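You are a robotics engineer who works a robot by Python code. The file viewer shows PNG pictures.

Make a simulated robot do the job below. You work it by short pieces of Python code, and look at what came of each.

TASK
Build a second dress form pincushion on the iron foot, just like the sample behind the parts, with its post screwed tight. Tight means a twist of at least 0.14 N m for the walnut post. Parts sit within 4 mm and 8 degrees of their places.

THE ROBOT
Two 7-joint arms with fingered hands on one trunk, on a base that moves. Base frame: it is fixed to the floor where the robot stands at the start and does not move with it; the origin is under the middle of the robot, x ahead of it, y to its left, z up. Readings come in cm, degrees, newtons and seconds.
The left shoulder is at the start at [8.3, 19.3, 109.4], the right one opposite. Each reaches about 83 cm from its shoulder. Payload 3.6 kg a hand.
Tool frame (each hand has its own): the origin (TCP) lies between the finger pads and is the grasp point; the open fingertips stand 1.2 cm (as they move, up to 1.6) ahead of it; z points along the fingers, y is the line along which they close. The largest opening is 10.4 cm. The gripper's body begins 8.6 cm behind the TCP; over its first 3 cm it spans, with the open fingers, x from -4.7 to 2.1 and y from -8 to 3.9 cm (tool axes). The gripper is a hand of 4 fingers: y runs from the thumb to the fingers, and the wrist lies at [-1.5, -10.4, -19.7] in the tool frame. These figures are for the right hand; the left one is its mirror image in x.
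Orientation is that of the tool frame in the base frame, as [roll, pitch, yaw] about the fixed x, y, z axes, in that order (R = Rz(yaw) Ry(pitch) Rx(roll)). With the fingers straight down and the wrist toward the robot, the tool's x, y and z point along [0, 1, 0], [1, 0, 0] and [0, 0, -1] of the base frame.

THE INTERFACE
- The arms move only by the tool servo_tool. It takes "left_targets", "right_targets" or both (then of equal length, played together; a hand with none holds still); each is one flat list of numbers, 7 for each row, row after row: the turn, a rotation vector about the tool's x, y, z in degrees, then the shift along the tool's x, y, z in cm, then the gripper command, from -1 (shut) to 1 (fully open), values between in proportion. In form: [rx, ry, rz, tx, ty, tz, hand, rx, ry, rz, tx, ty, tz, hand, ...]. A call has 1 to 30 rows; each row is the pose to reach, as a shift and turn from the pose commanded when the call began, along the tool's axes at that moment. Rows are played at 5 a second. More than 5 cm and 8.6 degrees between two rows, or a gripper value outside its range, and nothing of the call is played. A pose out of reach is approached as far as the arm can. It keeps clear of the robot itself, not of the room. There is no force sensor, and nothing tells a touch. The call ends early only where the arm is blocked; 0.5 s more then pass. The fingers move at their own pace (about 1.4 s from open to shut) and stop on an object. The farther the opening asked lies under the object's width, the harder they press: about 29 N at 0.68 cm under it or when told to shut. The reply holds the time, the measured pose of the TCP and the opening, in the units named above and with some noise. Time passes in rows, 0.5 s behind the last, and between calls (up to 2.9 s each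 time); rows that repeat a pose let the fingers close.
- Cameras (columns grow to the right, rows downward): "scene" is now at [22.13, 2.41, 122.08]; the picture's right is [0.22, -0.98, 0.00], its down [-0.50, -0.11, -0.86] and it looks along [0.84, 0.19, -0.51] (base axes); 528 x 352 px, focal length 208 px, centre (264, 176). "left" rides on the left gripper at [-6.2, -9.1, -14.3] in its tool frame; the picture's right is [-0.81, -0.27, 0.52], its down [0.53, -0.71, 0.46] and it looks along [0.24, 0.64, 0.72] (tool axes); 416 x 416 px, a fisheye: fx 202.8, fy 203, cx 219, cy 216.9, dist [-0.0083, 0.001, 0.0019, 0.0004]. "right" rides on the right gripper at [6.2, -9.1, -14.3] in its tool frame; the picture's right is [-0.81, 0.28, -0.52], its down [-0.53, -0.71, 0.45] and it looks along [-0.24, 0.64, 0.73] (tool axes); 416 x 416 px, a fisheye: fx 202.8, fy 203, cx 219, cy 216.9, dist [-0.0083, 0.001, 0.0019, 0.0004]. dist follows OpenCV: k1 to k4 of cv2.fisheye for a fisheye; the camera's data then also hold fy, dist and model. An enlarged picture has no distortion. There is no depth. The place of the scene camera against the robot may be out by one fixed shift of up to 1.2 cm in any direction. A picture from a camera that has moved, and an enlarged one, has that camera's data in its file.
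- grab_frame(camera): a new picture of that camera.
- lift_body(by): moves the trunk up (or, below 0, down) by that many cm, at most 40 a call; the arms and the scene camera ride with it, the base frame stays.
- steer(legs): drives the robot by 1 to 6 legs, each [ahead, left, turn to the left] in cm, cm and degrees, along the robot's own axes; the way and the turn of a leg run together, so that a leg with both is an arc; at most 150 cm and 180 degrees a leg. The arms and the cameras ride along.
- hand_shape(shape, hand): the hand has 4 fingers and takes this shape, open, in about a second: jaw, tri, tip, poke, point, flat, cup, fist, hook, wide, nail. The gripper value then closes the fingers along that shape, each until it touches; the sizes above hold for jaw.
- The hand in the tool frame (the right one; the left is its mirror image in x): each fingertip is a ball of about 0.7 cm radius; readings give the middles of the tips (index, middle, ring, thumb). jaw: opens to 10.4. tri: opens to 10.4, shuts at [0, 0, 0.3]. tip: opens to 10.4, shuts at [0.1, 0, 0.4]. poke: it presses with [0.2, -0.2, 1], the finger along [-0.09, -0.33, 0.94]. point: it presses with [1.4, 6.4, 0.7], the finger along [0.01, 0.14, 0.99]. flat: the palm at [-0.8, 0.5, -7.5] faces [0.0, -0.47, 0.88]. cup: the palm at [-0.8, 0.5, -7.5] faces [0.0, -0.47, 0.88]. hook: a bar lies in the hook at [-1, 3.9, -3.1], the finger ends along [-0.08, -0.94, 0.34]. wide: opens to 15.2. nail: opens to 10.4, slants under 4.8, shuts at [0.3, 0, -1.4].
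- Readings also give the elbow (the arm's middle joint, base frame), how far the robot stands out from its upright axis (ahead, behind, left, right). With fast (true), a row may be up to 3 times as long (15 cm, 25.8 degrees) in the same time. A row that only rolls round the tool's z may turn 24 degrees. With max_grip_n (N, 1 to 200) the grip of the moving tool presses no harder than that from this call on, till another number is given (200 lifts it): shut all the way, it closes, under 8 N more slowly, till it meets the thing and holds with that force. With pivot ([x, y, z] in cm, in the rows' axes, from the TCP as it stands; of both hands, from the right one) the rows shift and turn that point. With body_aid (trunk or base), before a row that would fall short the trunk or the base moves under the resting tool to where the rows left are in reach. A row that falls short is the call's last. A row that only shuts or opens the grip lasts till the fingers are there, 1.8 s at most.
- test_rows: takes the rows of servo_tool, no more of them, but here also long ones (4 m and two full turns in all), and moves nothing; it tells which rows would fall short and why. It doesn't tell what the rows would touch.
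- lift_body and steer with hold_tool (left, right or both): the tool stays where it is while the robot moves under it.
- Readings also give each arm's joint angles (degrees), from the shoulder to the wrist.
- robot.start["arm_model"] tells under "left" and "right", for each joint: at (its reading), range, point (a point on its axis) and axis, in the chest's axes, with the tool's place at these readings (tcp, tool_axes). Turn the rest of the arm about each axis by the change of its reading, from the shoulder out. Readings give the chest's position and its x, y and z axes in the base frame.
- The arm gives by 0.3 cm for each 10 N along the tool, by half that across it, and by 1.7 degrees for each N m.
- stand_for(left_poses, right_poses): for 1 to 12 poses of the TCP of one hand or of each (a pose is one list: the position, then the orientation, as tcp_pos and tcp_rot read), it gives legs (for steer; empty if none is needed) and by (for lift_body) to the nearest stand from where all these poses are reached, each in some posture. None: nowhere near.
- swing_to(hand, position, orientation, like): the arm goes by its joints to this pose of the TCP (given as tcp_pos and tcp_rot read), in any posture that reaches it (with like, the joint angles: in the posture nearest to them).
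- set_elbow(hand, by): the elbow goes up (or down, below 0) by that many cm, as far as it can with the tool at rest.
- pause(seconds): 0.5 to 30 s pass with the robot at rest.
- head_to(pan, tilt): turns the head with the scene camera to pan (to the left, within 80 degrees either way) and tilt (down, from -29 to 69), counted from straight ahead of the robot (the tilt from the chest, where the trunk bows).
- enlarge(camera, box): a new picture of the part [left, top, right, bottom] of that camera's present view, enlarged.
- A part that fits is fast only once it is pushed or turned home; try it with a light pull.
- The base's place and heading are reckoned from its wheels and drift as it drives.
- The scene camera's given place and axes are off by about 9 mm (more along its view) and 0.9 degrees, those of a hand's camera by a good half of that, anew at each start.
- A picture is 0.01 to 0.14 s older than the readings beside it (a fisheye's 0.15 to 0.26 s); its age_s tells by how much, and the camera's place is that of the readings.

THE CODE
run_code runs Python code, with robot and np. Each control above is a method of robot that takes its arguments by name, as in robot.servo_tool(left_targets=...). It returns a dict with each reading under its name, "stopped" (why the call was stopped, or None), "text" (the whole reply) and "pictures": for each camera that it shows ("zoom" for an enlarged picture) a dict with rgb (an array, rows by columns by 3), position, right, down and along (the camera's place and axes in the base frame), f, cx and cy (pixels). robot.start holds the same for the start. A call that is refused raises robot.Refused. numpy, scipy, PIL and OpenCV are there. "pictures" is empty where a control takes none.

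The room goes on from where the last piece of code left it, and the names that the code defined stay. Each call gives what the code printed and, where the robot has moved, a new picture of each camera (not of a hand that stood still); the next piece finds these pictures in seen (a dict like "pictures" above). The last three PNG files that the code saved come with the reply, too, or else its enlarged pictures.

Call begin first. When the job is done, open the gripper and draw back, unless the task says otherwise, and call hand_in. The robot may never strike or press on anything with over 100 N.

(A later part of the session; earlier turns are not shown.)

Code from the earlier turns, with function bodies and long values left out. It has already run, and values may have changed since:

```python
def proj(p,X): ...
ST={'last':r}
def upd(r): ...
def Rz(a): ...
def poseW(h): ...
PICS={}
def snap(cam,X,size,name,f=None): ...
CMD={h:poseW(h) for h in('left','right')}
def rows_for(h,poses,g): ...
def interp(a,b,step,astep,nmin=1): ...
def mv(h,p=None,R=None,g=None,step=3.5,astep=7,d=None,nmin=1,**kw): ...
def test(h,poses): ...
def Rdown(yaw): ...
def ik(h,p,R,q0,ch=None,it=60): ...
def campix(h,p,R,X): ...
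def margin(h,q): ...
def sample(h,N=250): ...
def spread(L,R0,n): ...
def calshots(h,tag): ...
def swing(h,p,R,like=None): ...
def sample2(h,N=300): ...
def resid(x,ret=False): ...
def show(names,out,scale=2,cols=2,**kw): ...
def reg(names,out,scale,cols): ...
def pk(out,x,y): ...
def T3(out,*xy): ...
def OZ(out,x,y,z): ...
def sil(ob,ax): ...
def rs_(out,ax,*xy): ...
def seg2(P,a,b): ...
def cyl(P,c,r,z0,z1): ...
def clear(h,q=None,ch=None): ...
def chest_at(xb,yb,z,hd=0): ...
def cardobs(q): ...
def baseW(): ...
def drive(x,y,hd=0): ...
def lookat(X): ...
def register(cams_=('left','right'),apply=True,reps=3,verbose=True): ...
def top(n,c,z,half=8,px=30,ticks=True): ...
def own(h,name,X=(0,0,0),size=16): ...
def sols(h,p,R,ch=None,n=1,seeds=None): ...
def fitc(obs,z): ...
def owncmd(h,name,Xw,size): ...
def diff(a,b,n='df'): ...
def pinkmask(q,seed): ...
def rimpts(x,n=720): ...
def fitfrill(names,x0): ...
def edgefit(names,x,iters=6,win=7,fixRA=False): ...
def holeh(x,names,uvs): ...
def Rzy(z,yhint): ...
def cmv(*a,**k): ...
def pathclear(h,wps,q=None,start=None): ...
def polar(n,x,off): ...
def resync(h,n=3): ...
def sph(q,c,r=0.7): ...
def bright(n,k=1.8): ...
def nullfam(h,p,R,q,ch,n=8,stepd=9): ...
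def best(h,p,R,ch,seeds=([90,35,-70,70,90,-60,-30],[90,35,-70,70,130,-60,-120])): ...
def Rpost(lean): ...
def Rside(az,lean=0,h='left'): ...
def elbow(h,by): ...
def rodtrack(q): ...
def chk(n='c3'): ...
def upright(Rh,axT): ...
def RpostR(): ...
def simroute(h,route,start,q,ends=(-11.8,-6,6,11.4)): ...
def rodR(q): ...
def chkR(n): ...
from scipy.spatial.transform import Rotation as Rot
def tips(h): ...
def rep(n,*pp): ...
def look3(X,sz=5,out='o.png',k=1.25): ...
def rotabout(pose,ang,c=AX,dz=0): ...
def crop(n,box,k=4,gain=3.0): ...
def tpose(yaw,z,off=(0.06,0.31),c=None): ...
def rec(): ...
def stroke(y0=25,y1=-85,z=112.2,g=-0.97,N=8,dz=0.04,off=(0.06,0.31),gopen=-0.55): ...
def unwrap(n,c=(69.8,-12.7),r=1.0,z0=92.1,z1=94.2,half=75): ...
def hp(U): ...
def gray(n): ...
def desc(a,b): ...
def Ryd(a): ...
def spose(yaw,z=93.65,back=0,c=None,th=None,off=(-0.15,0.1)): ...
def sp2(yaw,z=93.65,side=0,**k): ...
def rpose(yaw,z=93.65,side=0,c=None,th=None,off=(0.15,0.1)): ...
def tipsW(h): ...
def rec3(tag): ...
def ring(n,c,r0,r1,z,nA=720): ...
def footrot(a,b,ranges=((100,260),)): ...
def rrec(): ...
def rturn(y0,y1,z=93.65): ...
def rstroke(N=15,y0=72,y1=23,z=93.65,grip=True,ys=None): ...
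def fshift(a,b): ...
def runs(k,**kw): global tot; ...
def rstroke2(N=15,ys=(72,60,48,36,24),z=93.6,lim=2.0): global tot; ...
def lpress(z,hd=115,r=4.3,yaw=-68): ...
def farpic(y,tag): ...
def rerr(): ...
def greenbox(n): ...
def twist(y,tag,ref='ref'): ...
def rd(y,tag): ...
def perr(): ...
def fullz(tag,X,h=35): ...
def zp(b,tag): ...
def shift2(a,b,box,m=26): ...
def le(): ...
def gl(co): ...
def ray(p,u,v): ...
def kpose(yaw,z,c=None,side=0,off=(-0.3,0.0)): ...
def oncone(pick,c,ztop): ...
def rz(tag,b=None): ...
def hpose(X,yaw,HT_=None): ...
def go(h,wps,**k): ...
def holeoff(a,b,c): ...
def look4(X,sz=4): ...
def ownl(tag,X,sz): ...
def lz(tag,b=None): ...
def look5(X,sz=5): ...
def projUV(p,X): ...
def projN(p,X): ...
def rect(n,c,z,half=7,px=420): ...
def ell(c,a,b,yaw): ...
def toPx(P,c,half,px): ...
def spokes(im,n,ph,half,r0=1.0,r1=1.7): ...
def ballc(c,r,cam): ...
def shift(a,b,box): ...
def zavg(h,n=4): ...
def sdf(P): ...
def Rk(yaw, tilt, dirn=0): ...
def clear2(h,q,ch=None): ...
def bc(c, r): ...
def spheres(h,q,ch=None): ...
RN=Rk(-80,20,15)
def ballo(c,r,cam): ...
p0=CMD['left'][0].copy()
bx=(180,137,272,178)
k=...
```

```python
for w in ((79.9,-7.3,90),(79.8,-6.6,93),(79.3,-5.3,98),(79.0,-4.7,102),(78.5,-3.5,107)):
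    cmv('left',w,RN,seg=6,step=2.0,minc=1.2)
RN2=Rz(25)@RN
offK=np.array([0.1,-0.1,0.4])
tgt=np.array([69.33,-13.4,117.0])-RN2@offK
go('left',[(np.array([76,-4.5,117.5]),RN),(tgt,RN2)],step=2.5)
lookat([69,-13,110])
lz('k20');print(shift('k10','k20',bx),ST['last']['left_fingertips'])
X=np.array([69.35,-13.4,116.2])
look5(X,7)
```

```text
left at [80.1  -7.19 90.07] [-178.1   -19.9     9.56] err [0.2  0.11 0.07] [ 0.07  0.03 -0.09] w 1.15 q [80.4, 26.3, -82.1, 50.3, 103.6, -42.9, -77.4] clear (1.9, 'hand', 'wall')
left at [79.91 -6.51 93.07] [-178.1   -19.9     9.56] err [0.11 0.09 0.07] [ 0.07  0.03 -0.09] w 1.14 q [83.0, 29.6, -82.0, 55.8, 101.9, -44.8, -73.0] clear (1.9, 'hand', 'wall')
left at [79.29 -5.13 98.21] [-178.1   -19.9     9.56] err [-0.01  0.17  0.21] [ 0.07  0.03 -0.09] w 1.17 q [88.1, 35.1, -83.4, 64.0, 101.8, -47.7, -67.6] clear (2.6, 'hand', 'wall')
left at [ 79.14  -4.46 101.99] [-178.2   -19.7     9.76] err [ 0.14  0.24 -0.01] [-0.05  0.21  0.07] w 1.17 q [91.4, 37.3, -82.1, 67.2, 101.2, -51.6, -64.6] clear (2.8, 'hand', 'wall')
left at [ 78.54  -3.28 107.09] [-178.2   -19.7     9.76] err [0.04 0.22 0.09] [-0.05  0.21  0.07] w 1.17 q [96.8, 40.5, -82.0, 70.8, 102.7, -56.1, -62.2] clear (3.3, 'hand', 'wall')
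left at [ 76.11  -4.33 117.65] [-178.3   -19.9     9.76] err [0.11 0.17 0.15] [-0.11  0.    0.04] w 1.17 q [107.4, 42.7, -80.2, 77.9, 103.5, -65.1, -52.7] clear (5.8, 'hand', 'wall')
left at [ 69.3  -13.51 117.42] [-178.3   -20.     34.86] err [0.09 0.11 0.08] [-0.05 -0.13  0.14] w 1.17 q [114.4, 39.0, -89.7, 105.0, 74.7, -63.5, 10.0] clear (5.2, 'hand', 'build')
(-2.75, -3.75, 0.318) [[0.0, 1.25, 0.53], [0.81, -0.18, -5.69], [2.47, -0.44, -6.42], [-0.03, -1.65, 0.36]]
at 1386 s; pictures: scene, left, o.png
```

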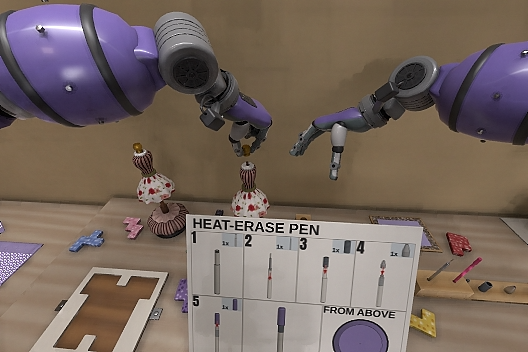

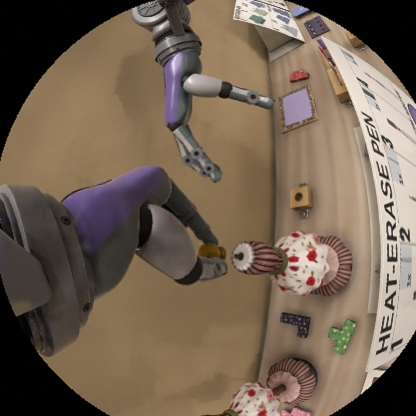

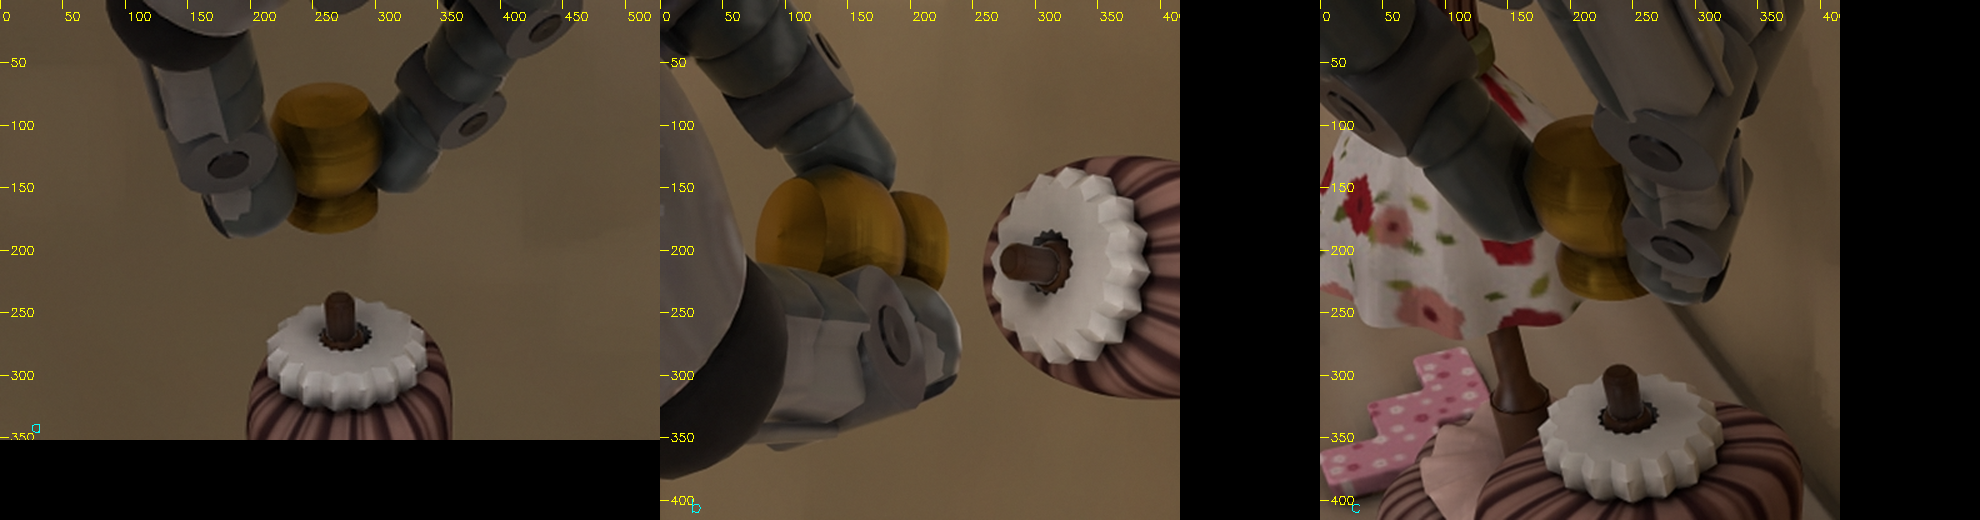

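```python
t3=rep('tip',(339,297),(1012,261),(1620,371))
kt=rep('top ring',(322,105),(795,236),(1578,145))
kb=rep('base',(333,214),(918,243),(1609,275))
ax=(kt-kb);print(np.linalg.norm(ax),ax/np.linalg.norm(ax),t3-kb)
def ring(c,a,r):
    a=a/np.linalg.norm(a);u=np.cross(a,[1,0,0]);u/=np.linalg.norm(u);v=np.cross(a,u);t=np.linspace(0,2*np.pi,50)[:,None]
    return c+r*(np.cos(t)*u+np.sin(t)*v)
def knobc(b,a):
    a=a/np.linalg.norm(a);return [ring(b+a*z,a,r) for z,r in((0,0.84),(1.55,1.05),(2.3,0.82))]
show(['a','b','c'],'o.png',1.25,3,curves=knobc(kb,ax),marks=[t3,t3+[0,0,1.5]])
```

```text
tip [ 69.31 -13.39 114.52] [0.05 0.13 0.08]
top ring [ 69.39 -13.33 118.39] [0.07 0.07 0.01]
base [ 69.41 -13.42 116.25] [0.04 0.1  0.08]
2.138010864107497 [-0.01  0.04  1.  ] [-0.1   0.03 -1.73]
at 1386 s; pictures: o.png
```

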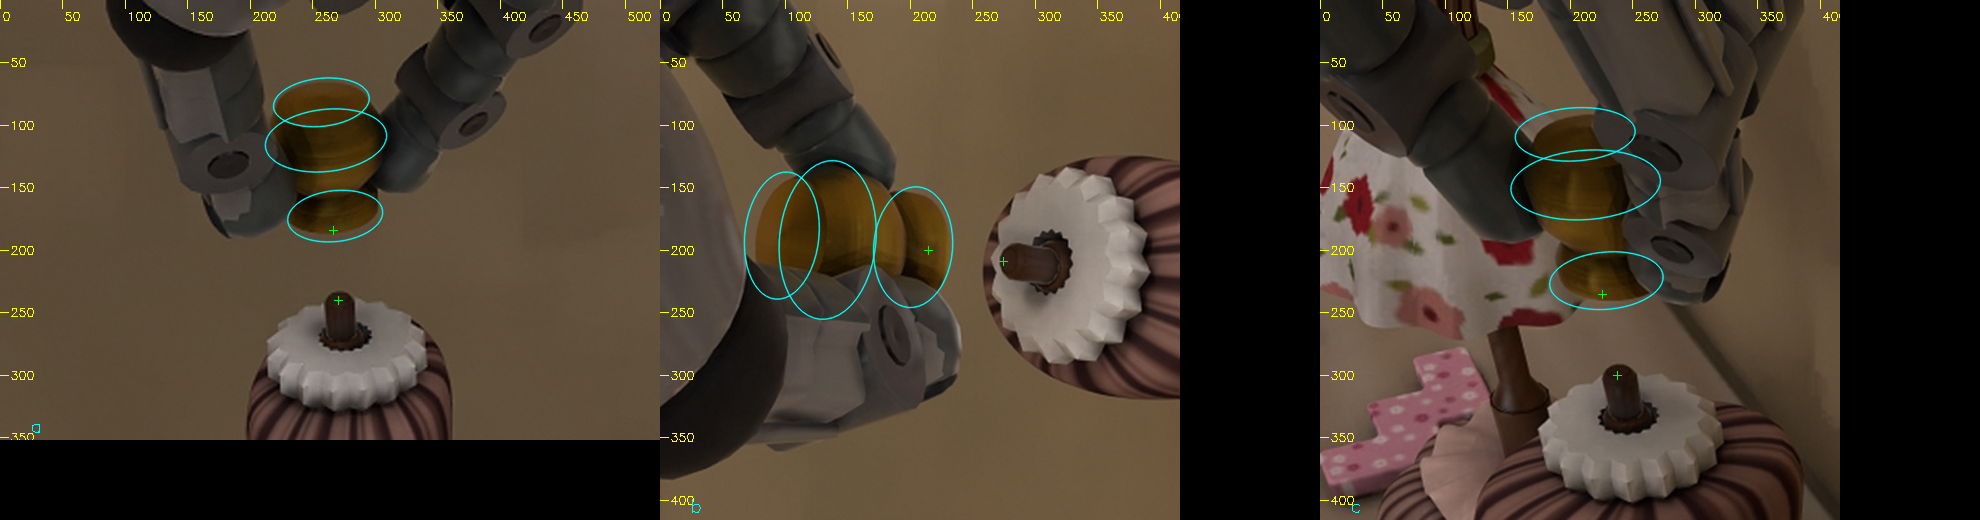

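```python
mv('left',d=(-0.1,0.03,-1.5),step=0.5)
upd(robot.pause(seconds=0.5))
X=np.array([69.33,-13.4,115.2])
snap('scene',X,6,'a');snap('left',X,6,'b');snap('right',X,6,'c')
show(['a','b','c'],'o.png',1.25,3,marks=[t3,t3+[0,0,0.3],t3+[0,0,2.45]])
```

```text
left at [ 69.25 -13.4  115.96] [-178.3   -20.     34.76] err [0.14 0.2  0.12] [-0.05 -0.13  0.04] w 1.17 q [112.9, 39.4, -90.2, 105.9, 72.8, -62.5, 10.9]
at 1387 s; pictures: scene, left, o.png
```

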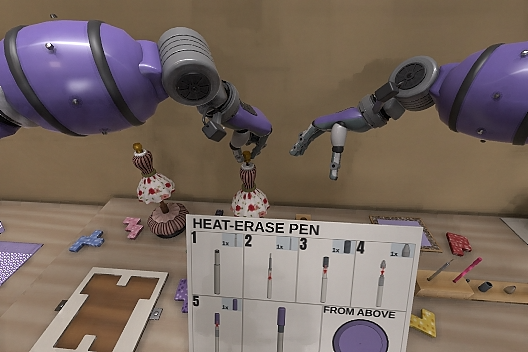

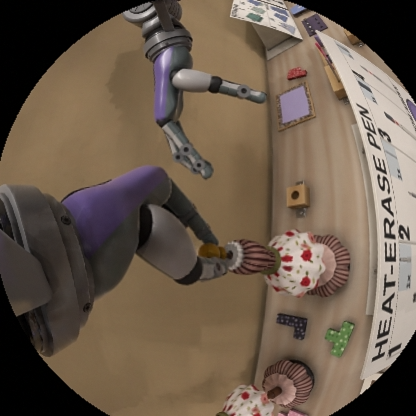

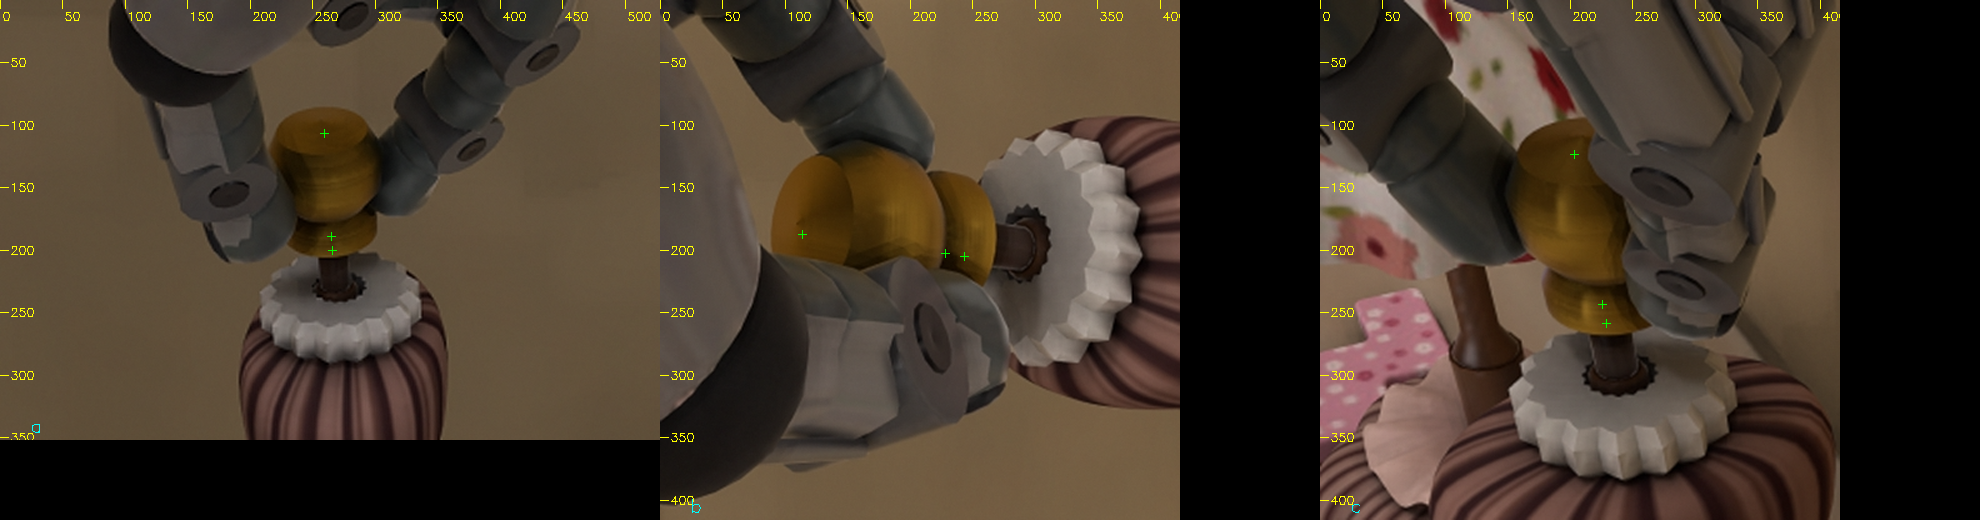

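```python
mv('left',d=(0,0,-0.7),step=0.15)
upd(robot.pause(seconds=0.5));print(ST['last']['left_fingertips'])
snap('scene',X,6,'a');snap('left',X,6,'b');snap('right',X,6,'c')
show(['a','b','c'],'o.png',1.25,3,marks=[t3+[0,0,-0.9],t3+[0,0,1.75]])
```

```text
left at [ 69.31 -13.41 115.31] [-178.3   -20.     34.76] err [0.21 0.18 0.17] [-0.05 -0.13  0.04] w 1.09 q [112.1, 39.5, -90.5, 106.2, 71.8, -62.0, 11.3]
[[-0.06, 1.05, 0.35], [0.81, -0.18, -5.69], [2.47, -0.44, -6.42], [-0.02, -1.49, 0.3]]
at 1389 s; pictures: scene, left, o.png
```

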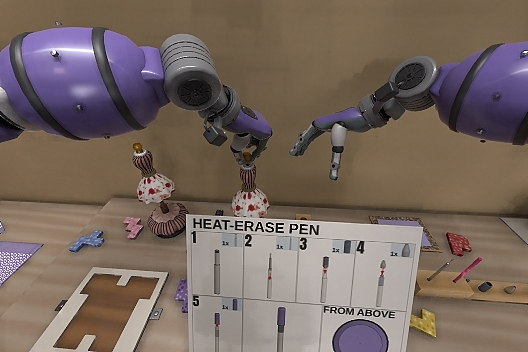

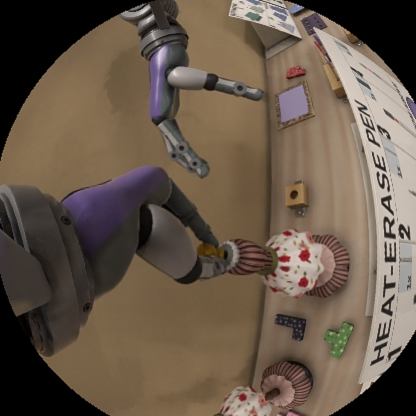

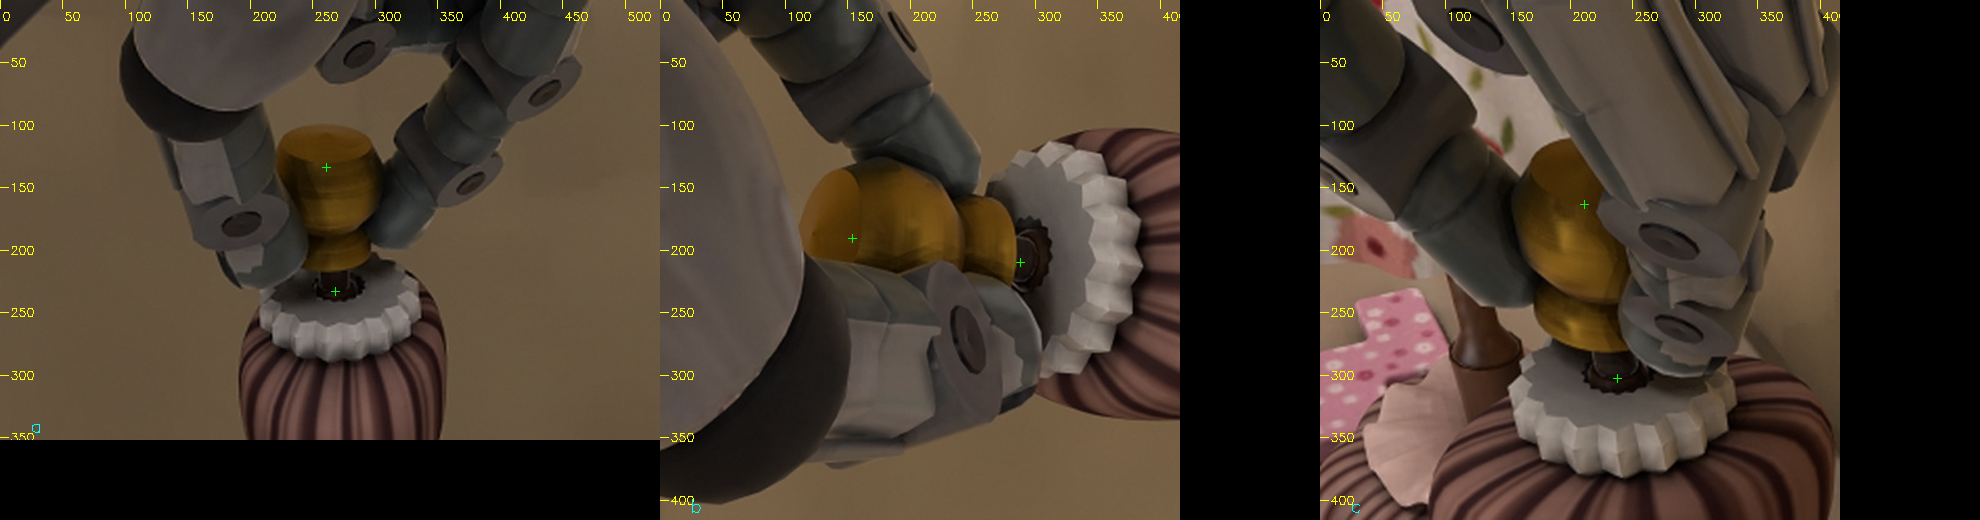

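```python
kt=rep('top ring',(325,143),(830,222),(1573,172))
kb=rep('base',(327,256),(992,245),(1596,327))
ax=(kt-kb);print(np.linalg.norm(ax),ax/np.linalg.norm(ax),t3-kb)
def knobc(b,a):
    a=a/np.linalg.norm(a);return [ring(b+a*z,a,r) for z,r in((0,0.77),(1.45,0.96),(2.1,0.76))]
X2=np.array([69.33,-13.4,115.2])
snap('scene',X2,4,'a');snap('left',X2,4.5,'b');snap('right',X2,4,'c')
show(['a','b','c'],'o.png',1.25,3,curves=knobc(kb,ax),marks=[t3])
show(['a','b','c'],'p.png',1.25,3)
```

```text
top ring [ 69.2  -13.47 116.76] [0.08 0.09 0.02]
base [ 69.08 -13.43 114.47] [0.11 0.16 0.07]
2.295417892046914 [ 0.05 -0.02  1.  ] [0.22 0.04 0.05]
at 1389 s; pictures: o.png, p.png
```

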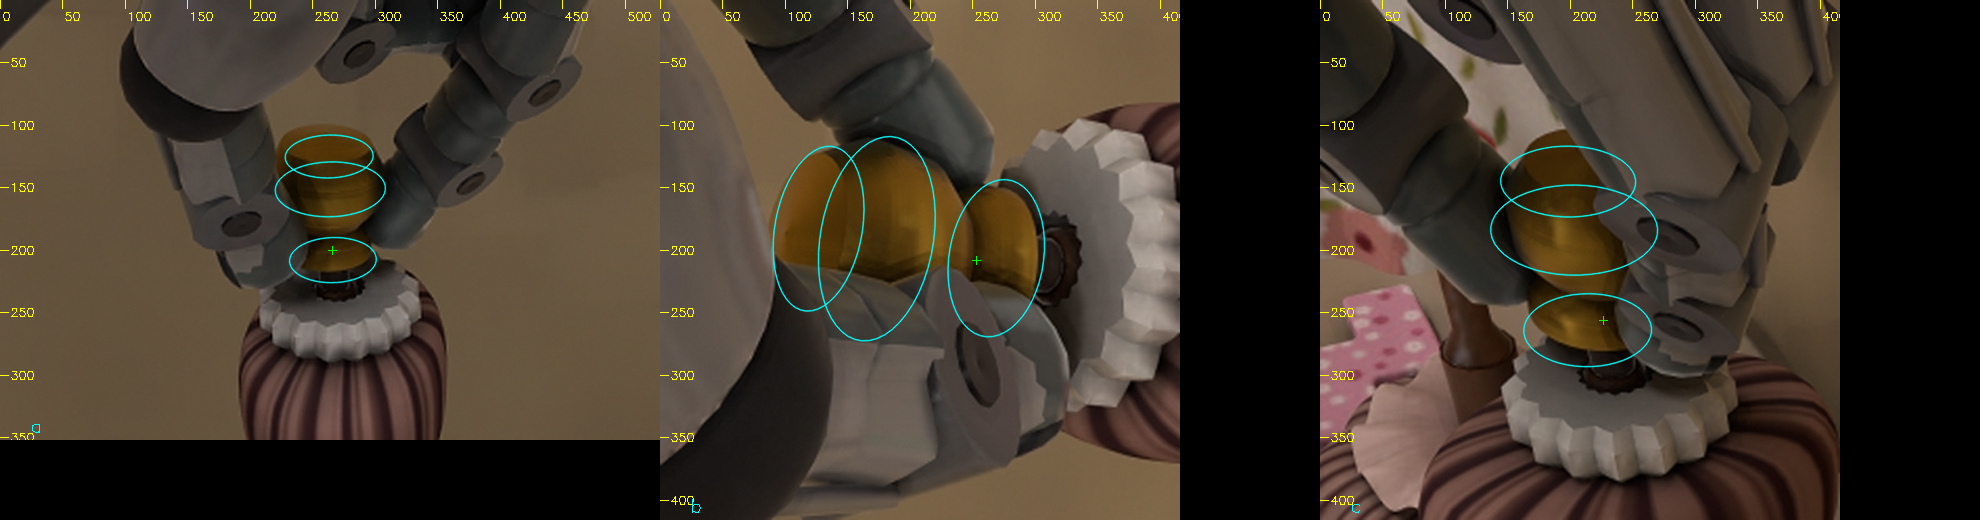

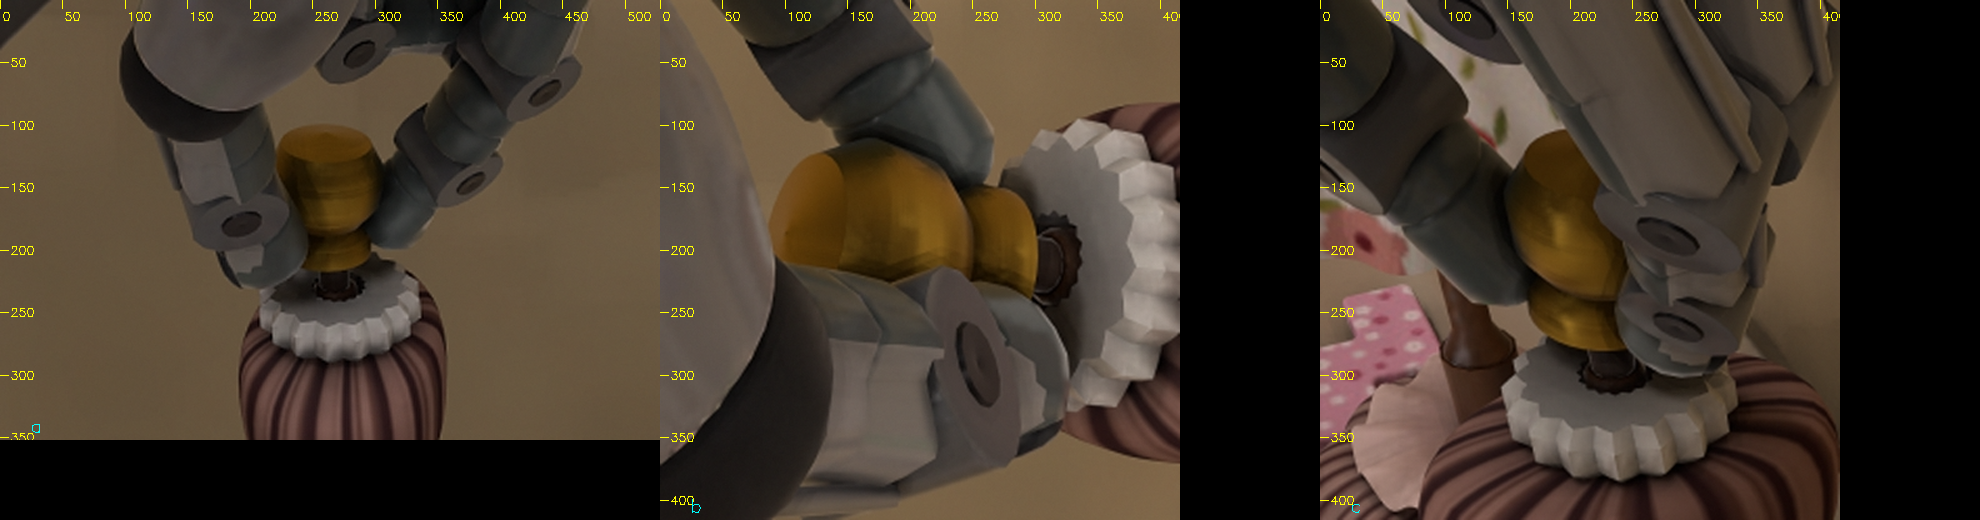

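```python
mv('left',d=(0,0,1.3),step=0.4)
upd(robot.pause(seconds=0.5));print(ST['last']['left_fingertips'])
X2=np.array([69.33,-13.4,115.9])
snap('scene',X2,4,'a');snap('left',X2,5,'b');snap('right',X2,4.5,'c')
def showg(names,out,scale,cols,gain=1.8,**k):
    old={n:PICS[n]['rgb'] for n in names}
    for n in names: PICS[n]['rgb']=(255*(np.clip(old[n]/255.*gain,0,1))**0.9).astype('uint8')
    try: show(names,out,scale,cols,**k)
    finally:
        for n in names: PICS[n]['rgb']=old[n]
showg(['a','b','c'],'o.png',1.25,3)
```

```text
left at [ 69.2  -13.43 116.65] [-178.3   -20.     34.76] err [0.09 0.16 0.21] [-0.05 -0.13  0.04] w 1.09 q [113.2, 39.4, -89.6, 105.8, 73.4, -63.2, 10.5]
[[-0.06, 1.05, 0.35], [0.81, -0.18, -5.69], [2.47, -0.44, -6.42], [-0.01, -1.45, 0.36]]
at 1391 s; pictures: scene, left, o.png
```

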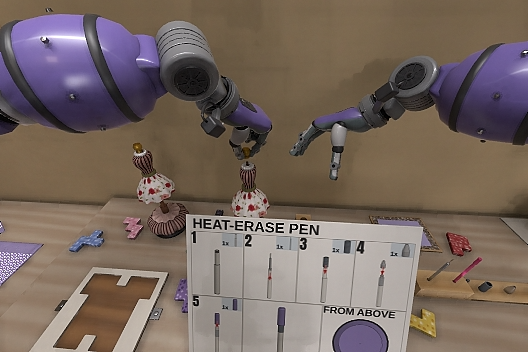

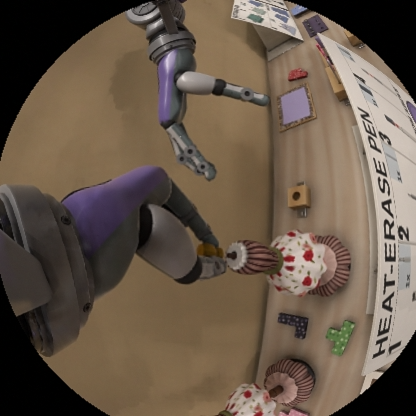

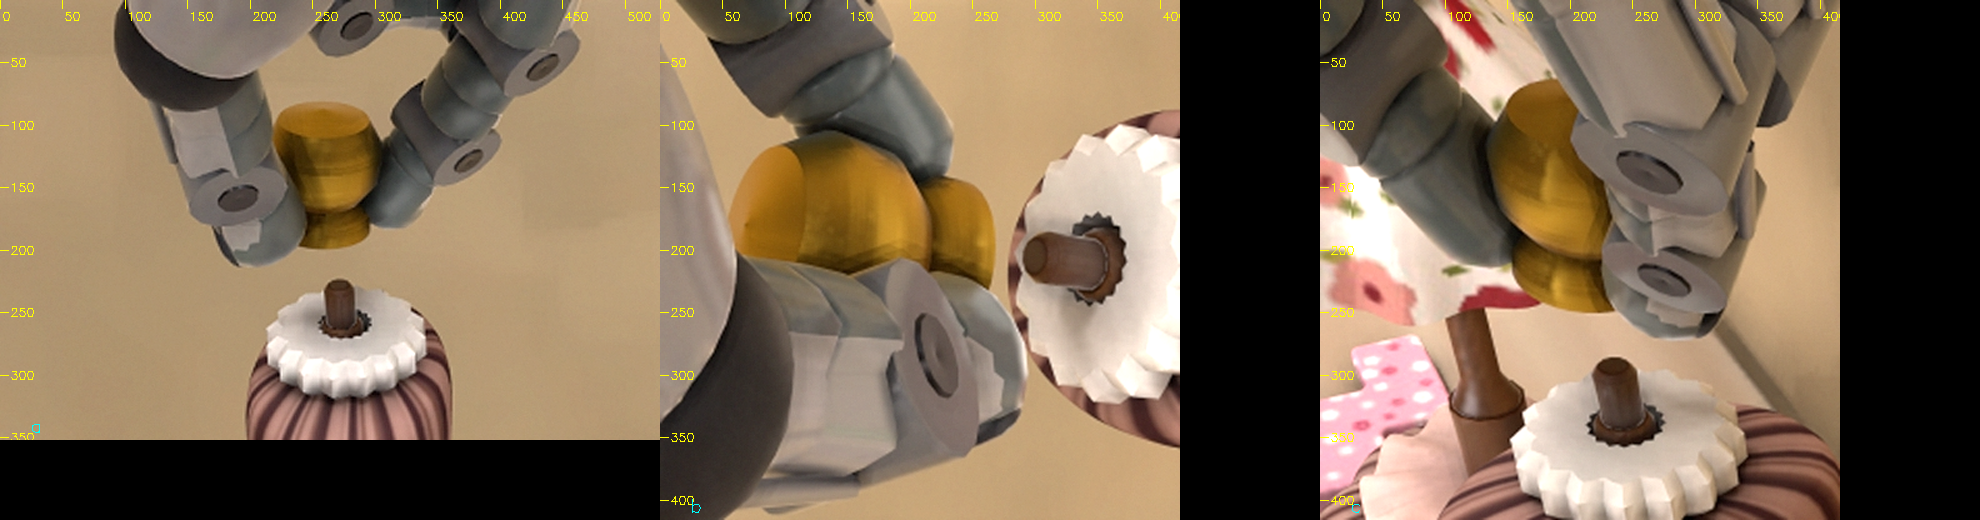

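```python
from scipy.optimize import least_squares
def uv(x,y):
    r=pk('o.png',x,y);return r
def fitknob(tipxy,topxy,basexy,x0,dims=None):
    tip,_=T3('o.png',*tipxy);off={}
    for xy in tipxy:
        r=pk('o.png',*xy);n=r[0];off[id(n) if not isinstance(n,str) else n]=np.array(r[1:],float).ravel()-proj(PICS[n] if isinstance(n,str) else n,tip)
    def P(xy):
        r=pk('o.png',*xy);n=r[0];q=PICS[n] if isinstance(n,str) else n
        return q,np.array(r[1:],float).ravel()-off[n if isinstance(n,str) else id(n)]
    TP=[P(a) for a in topxy];BP=[P(a) for a in basexy]
    def rr(c,a,r,q,u):
        a=a/np.linalg.norm(a);e1=np.cross(a,[1,0,0]);e1/=np.linalg.norm(e1);e2=np.cross(a,e1);t=np.linspace(0,2*np.pi,181)[:,None]
        X=c+r*(np.cos(t)*e1+np.sin(t)*e2);U=np.stack(projUV(q,X),-1)
        A=U[:-1];B=U[1:];d=B-A;s=np.clip(((u-A)*d).sum(1)/(d*d).sum(1),0,1);D=A+s[:,None]*d-u;i=np.argmin((D*D).sum(1))
        return np.sign(d[i,0]*D[i,1]-d[i,1]*D[i,0])*np.linalg.norm(D[i])
    def f(x):
        b=x[:3];a=np.array([x[3],x[4],1.]);a/=np.linalg.norm(a);rt,rb,h=x[5:8] if dims is None else dims
        return [rr(b+a*h,a,rt,*p) for p in TP]+[rr(b,a,rb,*p) for p in BP]
    s=least_squares(f,np.r_[x0,[0.78,0.76,2.2]] if dims is None else x0,loss='soft_l1')
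    print('tip',tip,'base',s.x[:3],'base-tip',s.x[:3]-tip,'tilt',np.degrees(np.arctan(s.x[3:5])),'dims',s.x[5:],'rms',np.std(s.fun))
    return tip,s.x
tip,kx=fitknob([(338,285),(1035,256),(1612,366)],
 [(274,122),(285,132),(300,136),(322,138),(345,135),(362,128),(371,118),(785,145),(797,155),(803,175),(805,200),(803,230),(797,255),(1507,108),(1510,120),(1525,135),(1550,145),(1572,149)],
 [(300,246),(320,249),(340,248),(358,243),(369,233),(978,182),(990,200),(995,230),(994,260),(990,288),(1514,280),(1530,297),(1555,308),(1580,312),(1605,311)],
 [69.1,-13.4,115.7,0.1,0.05])
a_=np.array([kx[3],kx[4],1]);a_/=np.linalg.norm(a_)
showg(['a','b','c'],'p.png',1.25,3,curves=[ring(kx[:3],a_,kx[6]),ring(kx[:3]+a_*kx[7],a_,kx[5])],marks=[tip])
```

```text
tip [ 69.27 -13.42 114.55] base [ 69.13 -13.3  115.76] base-tip [-0.14  0.12  1.22] tilt [10.52 -0.67] dims [0.83 0.78 2.06] rms 1.0825488740567861
at 1391 s; pictures: p.png
```

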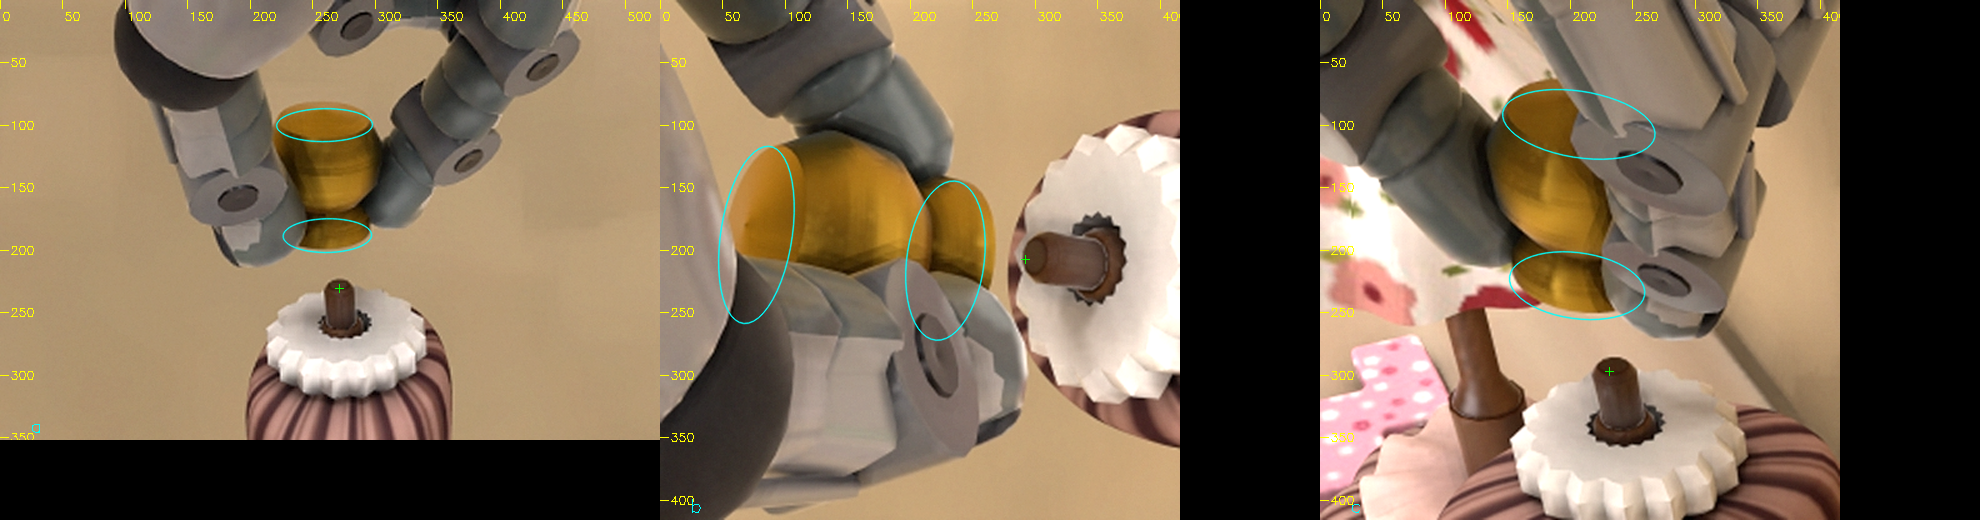

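```python
def rotW(h,c,rv,d=(0,0,0)):
    Q=Rot.from_rotvec(np.radians(rv)).as_matrix();p,R=CMD[h];return c+Q@(p-c)+np.array(d),Q@R
b=kx[:3];pN,RN3=rotW('left',b,(-0.7,-10.5,0),(0.14,-0.12,-0.4))
print(pN,test('left',interp(CMD['left'],(pN,RN3),3,6))[:40])
cmv('left',pN,RN3,astep=3,step=0.5)
upd(robot.pause(seconds=0.5));print(ST['last']['left_fingertips'])
X2=np.array([69.33,-13.4,115.6])
snap('scene',X2,4,'a');snap('left',X2,5,'b');snap('right',X2,4.5,'c')
showg(['a','b','c'],'o.png',1.25,3)
```

```text
[ 69.12 -13.7  116.03] every row is in reach
left fingertips at
left at [ 69.18 -13.57 116.12] [174.2  -28.    37.76] err [0.06 0.13 0.09] [-0.15 -0.12 -0.04] w 0.87 q [110.8, 42.7, -90.5, 115.1, 56.9, -60.2, 19.7] clear (4.1, 'hand', 'build')
[[-0.06, 1.05, 0.35], [0.81, -0.18, -5.69], [2.47, -0.44, -6.42], [-0.04, -1.38, 0.27]]
at 1393 s; pictures: scene, left, o.png
```

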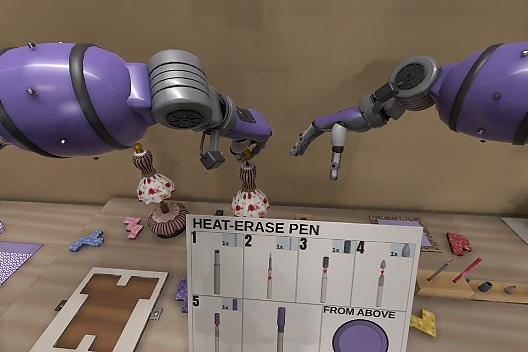

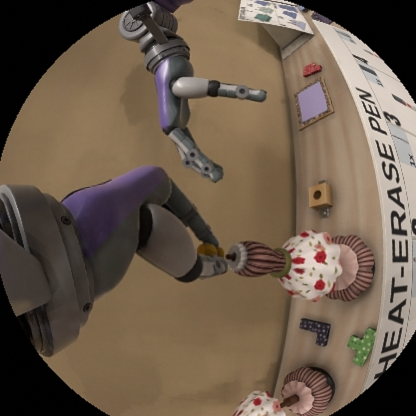

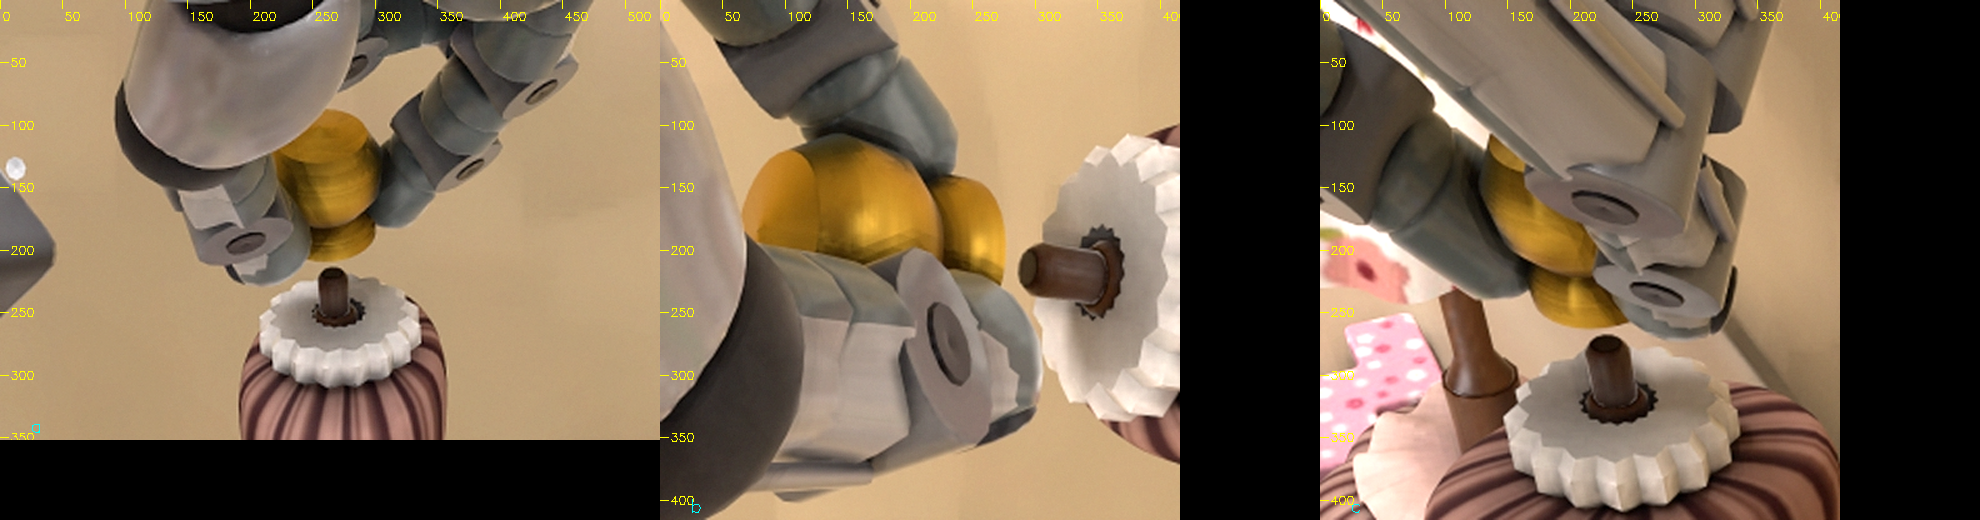

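```python
tip,kx=fitknob([(332,272),(1027,270),(1605,343)],
 [(285,150),(300,160),(320,164),(345,161),(362,153),(371,138),(800,153),(812,165),(818,190),(820,215),(817,243),(1491,140),(1493,153),(1505,165),(1525,174)],
 [(312,260),(330,262),(350,258),(366,250),(375,236),(985,181),(998,197),(1004,225),(1005,255),(1002,283),(1532,297),(1545,316),(1570,326),(1595,328),(1620,325)],
 [69.3,-13.4,115.3,0,0],dims=(0.81,0.78,2.06))
T=tipsW('left');a_=np.array([kx[3],kx[4],1]);a_/=np.linalg.norm(a_)
n_=np.cross(T[0]-T[3],a_);n_/=np.linalg.norm(n_);print('lateral offset of axis from pinch line',(kx[:3]-T[3])@n_,n_,'tips height over base',(T[0]-kx[:3])@a_,(T[3]-kx[:3])@a_)
showg(['a','b','c'],'p.png',1.25,3,curves=[ring(kx[:3],a_,0.78),ring(kx[:3]+a_*2.06,a_,0.81)],marks=[tip,T[0],T[3]])
```

```text
tip [ 69.31 -13.35 114.5 ] base [ 69.33 -13.38 115.25] base-tip [ 0.02 -0.03  0.75] tilt [-1.39  0.27] dims [] rms 1.282979310487812
lateral offset of axis from pinch line -0.10563790859043075 [-0.81 -0.58 -0.02] tips height over base 0.5982541358272175 0.5042795666682801
at 1393 s; pictures: p.png
```

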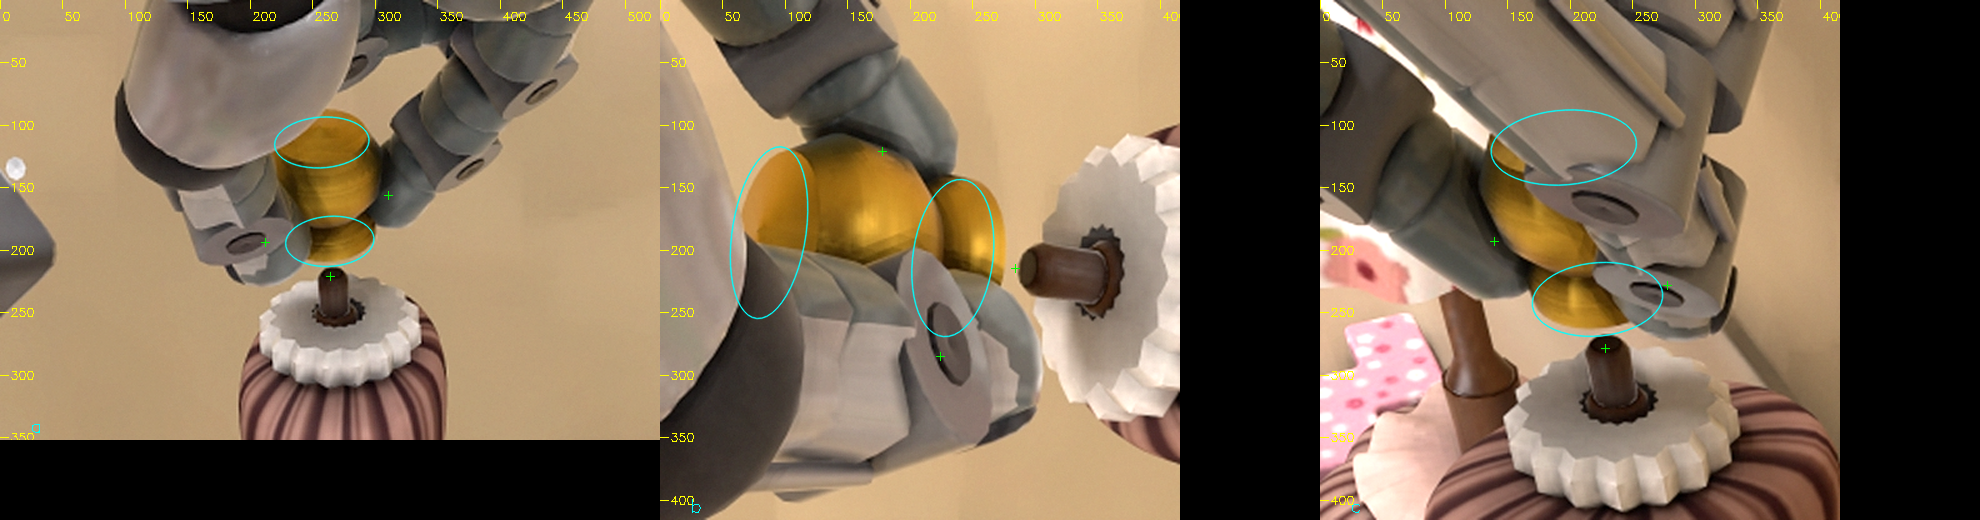

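```python
mv('left',d=(0,0,-0.6),step=0.2)
upd(robot.pause(seconds=0.5));print(ST['last']['left_fingertips'])
snap('scene',X2,4,'a');snap('left',X2,5,'b');snap('right',X2,4.5,'c')
showg(['a','b','c'],'o.png',1.25,3)
```

```text
left at [ 69.22 -13.57 115.59] [174.2  -27.8   37.76] err [0.1  0.13 0.16] [-0.27  0.03 -0.04] w 0.87 q [111.6, 42.7, -92.1, 115.2, 56.3, -59.2, 20.6]
[[-0.06, 1.05, 0.35], [0.81, -0.18, -5.69], [2.47, -0.44, -6.42], [-0.04, -1.38, 0.27]]
at 1394 s; pictures: scene, left, o.png
```

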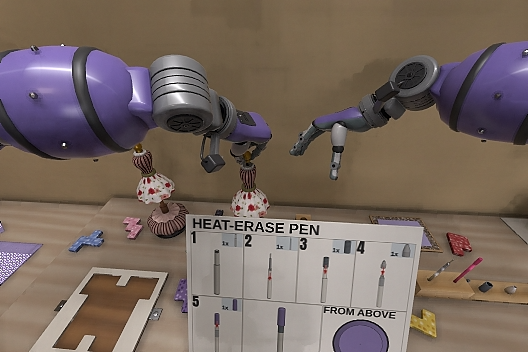

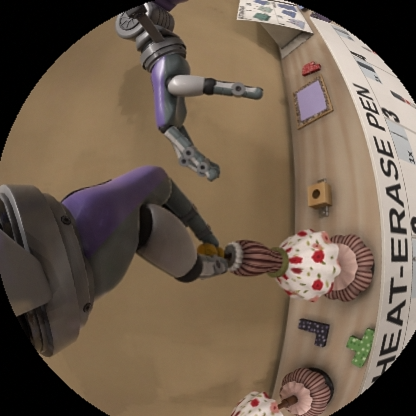

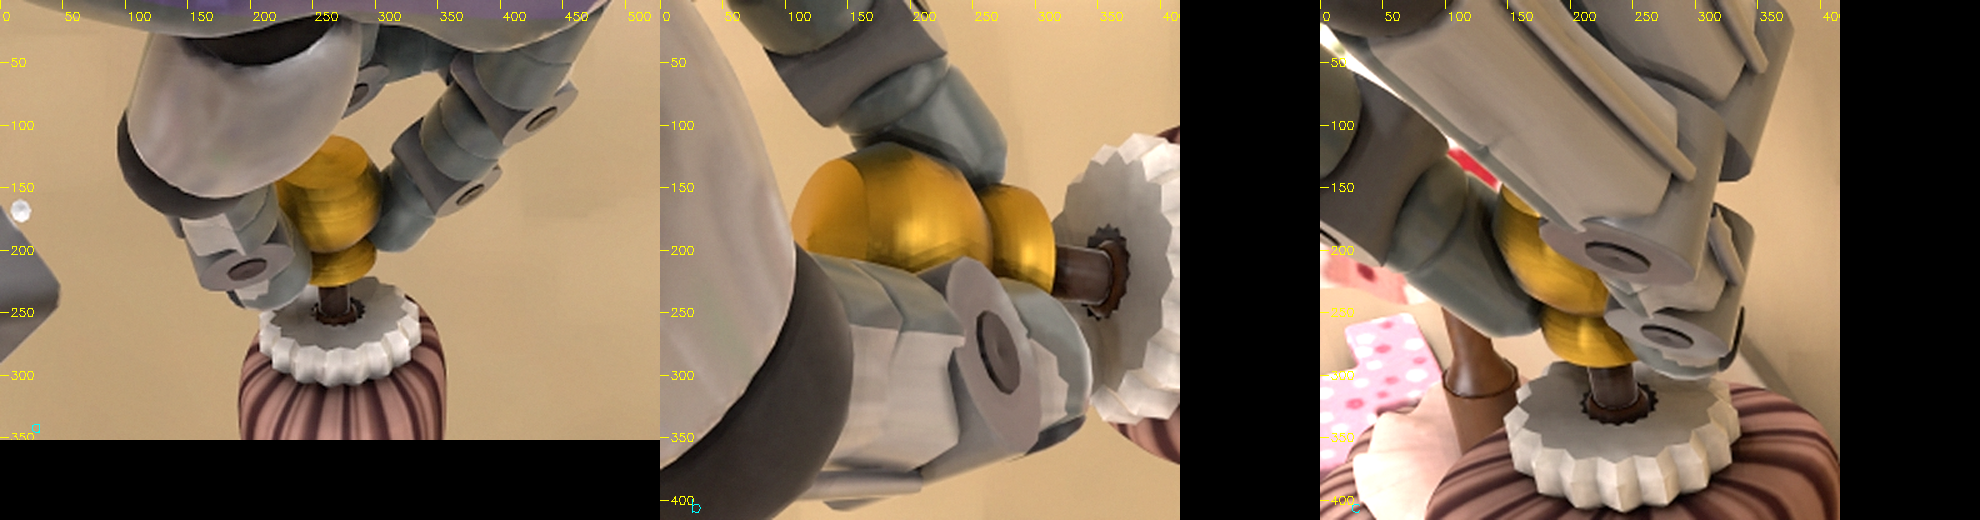

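```python
mv('left',d=(-0.04,0.03,-0.1),step=0.1,quiet=True)
mv('left',d=(0,0,-0.3),step=0.08)
upd(robot.pause(seconds=0.5));print(ST['last']['left_fingertips'])
snap('scene',X2,4,'a');snap('left',X2,5,'b');snap('right',X2,4.5,'c')
showg(['a','b','c'],'o.png',1.25,3)
```

```text
left at [ 69.15 -13.57 115.19] [174.2  -27.8   37.76] err [0.06 0.1  0.16] [-0.27  0.03 -0.04] w 0.87 q [111.0, 42.8, -92.2, 115.3, 55.6, -59.0, 20.8]
[[-0.06, 1.05, 0.35], [0.81, -0.18, -5.69], [2.47, -0.44, -6.42], [-0.04, -1.38, 0.27]]
at 1396 s; pictures: scene, left, o.png
```

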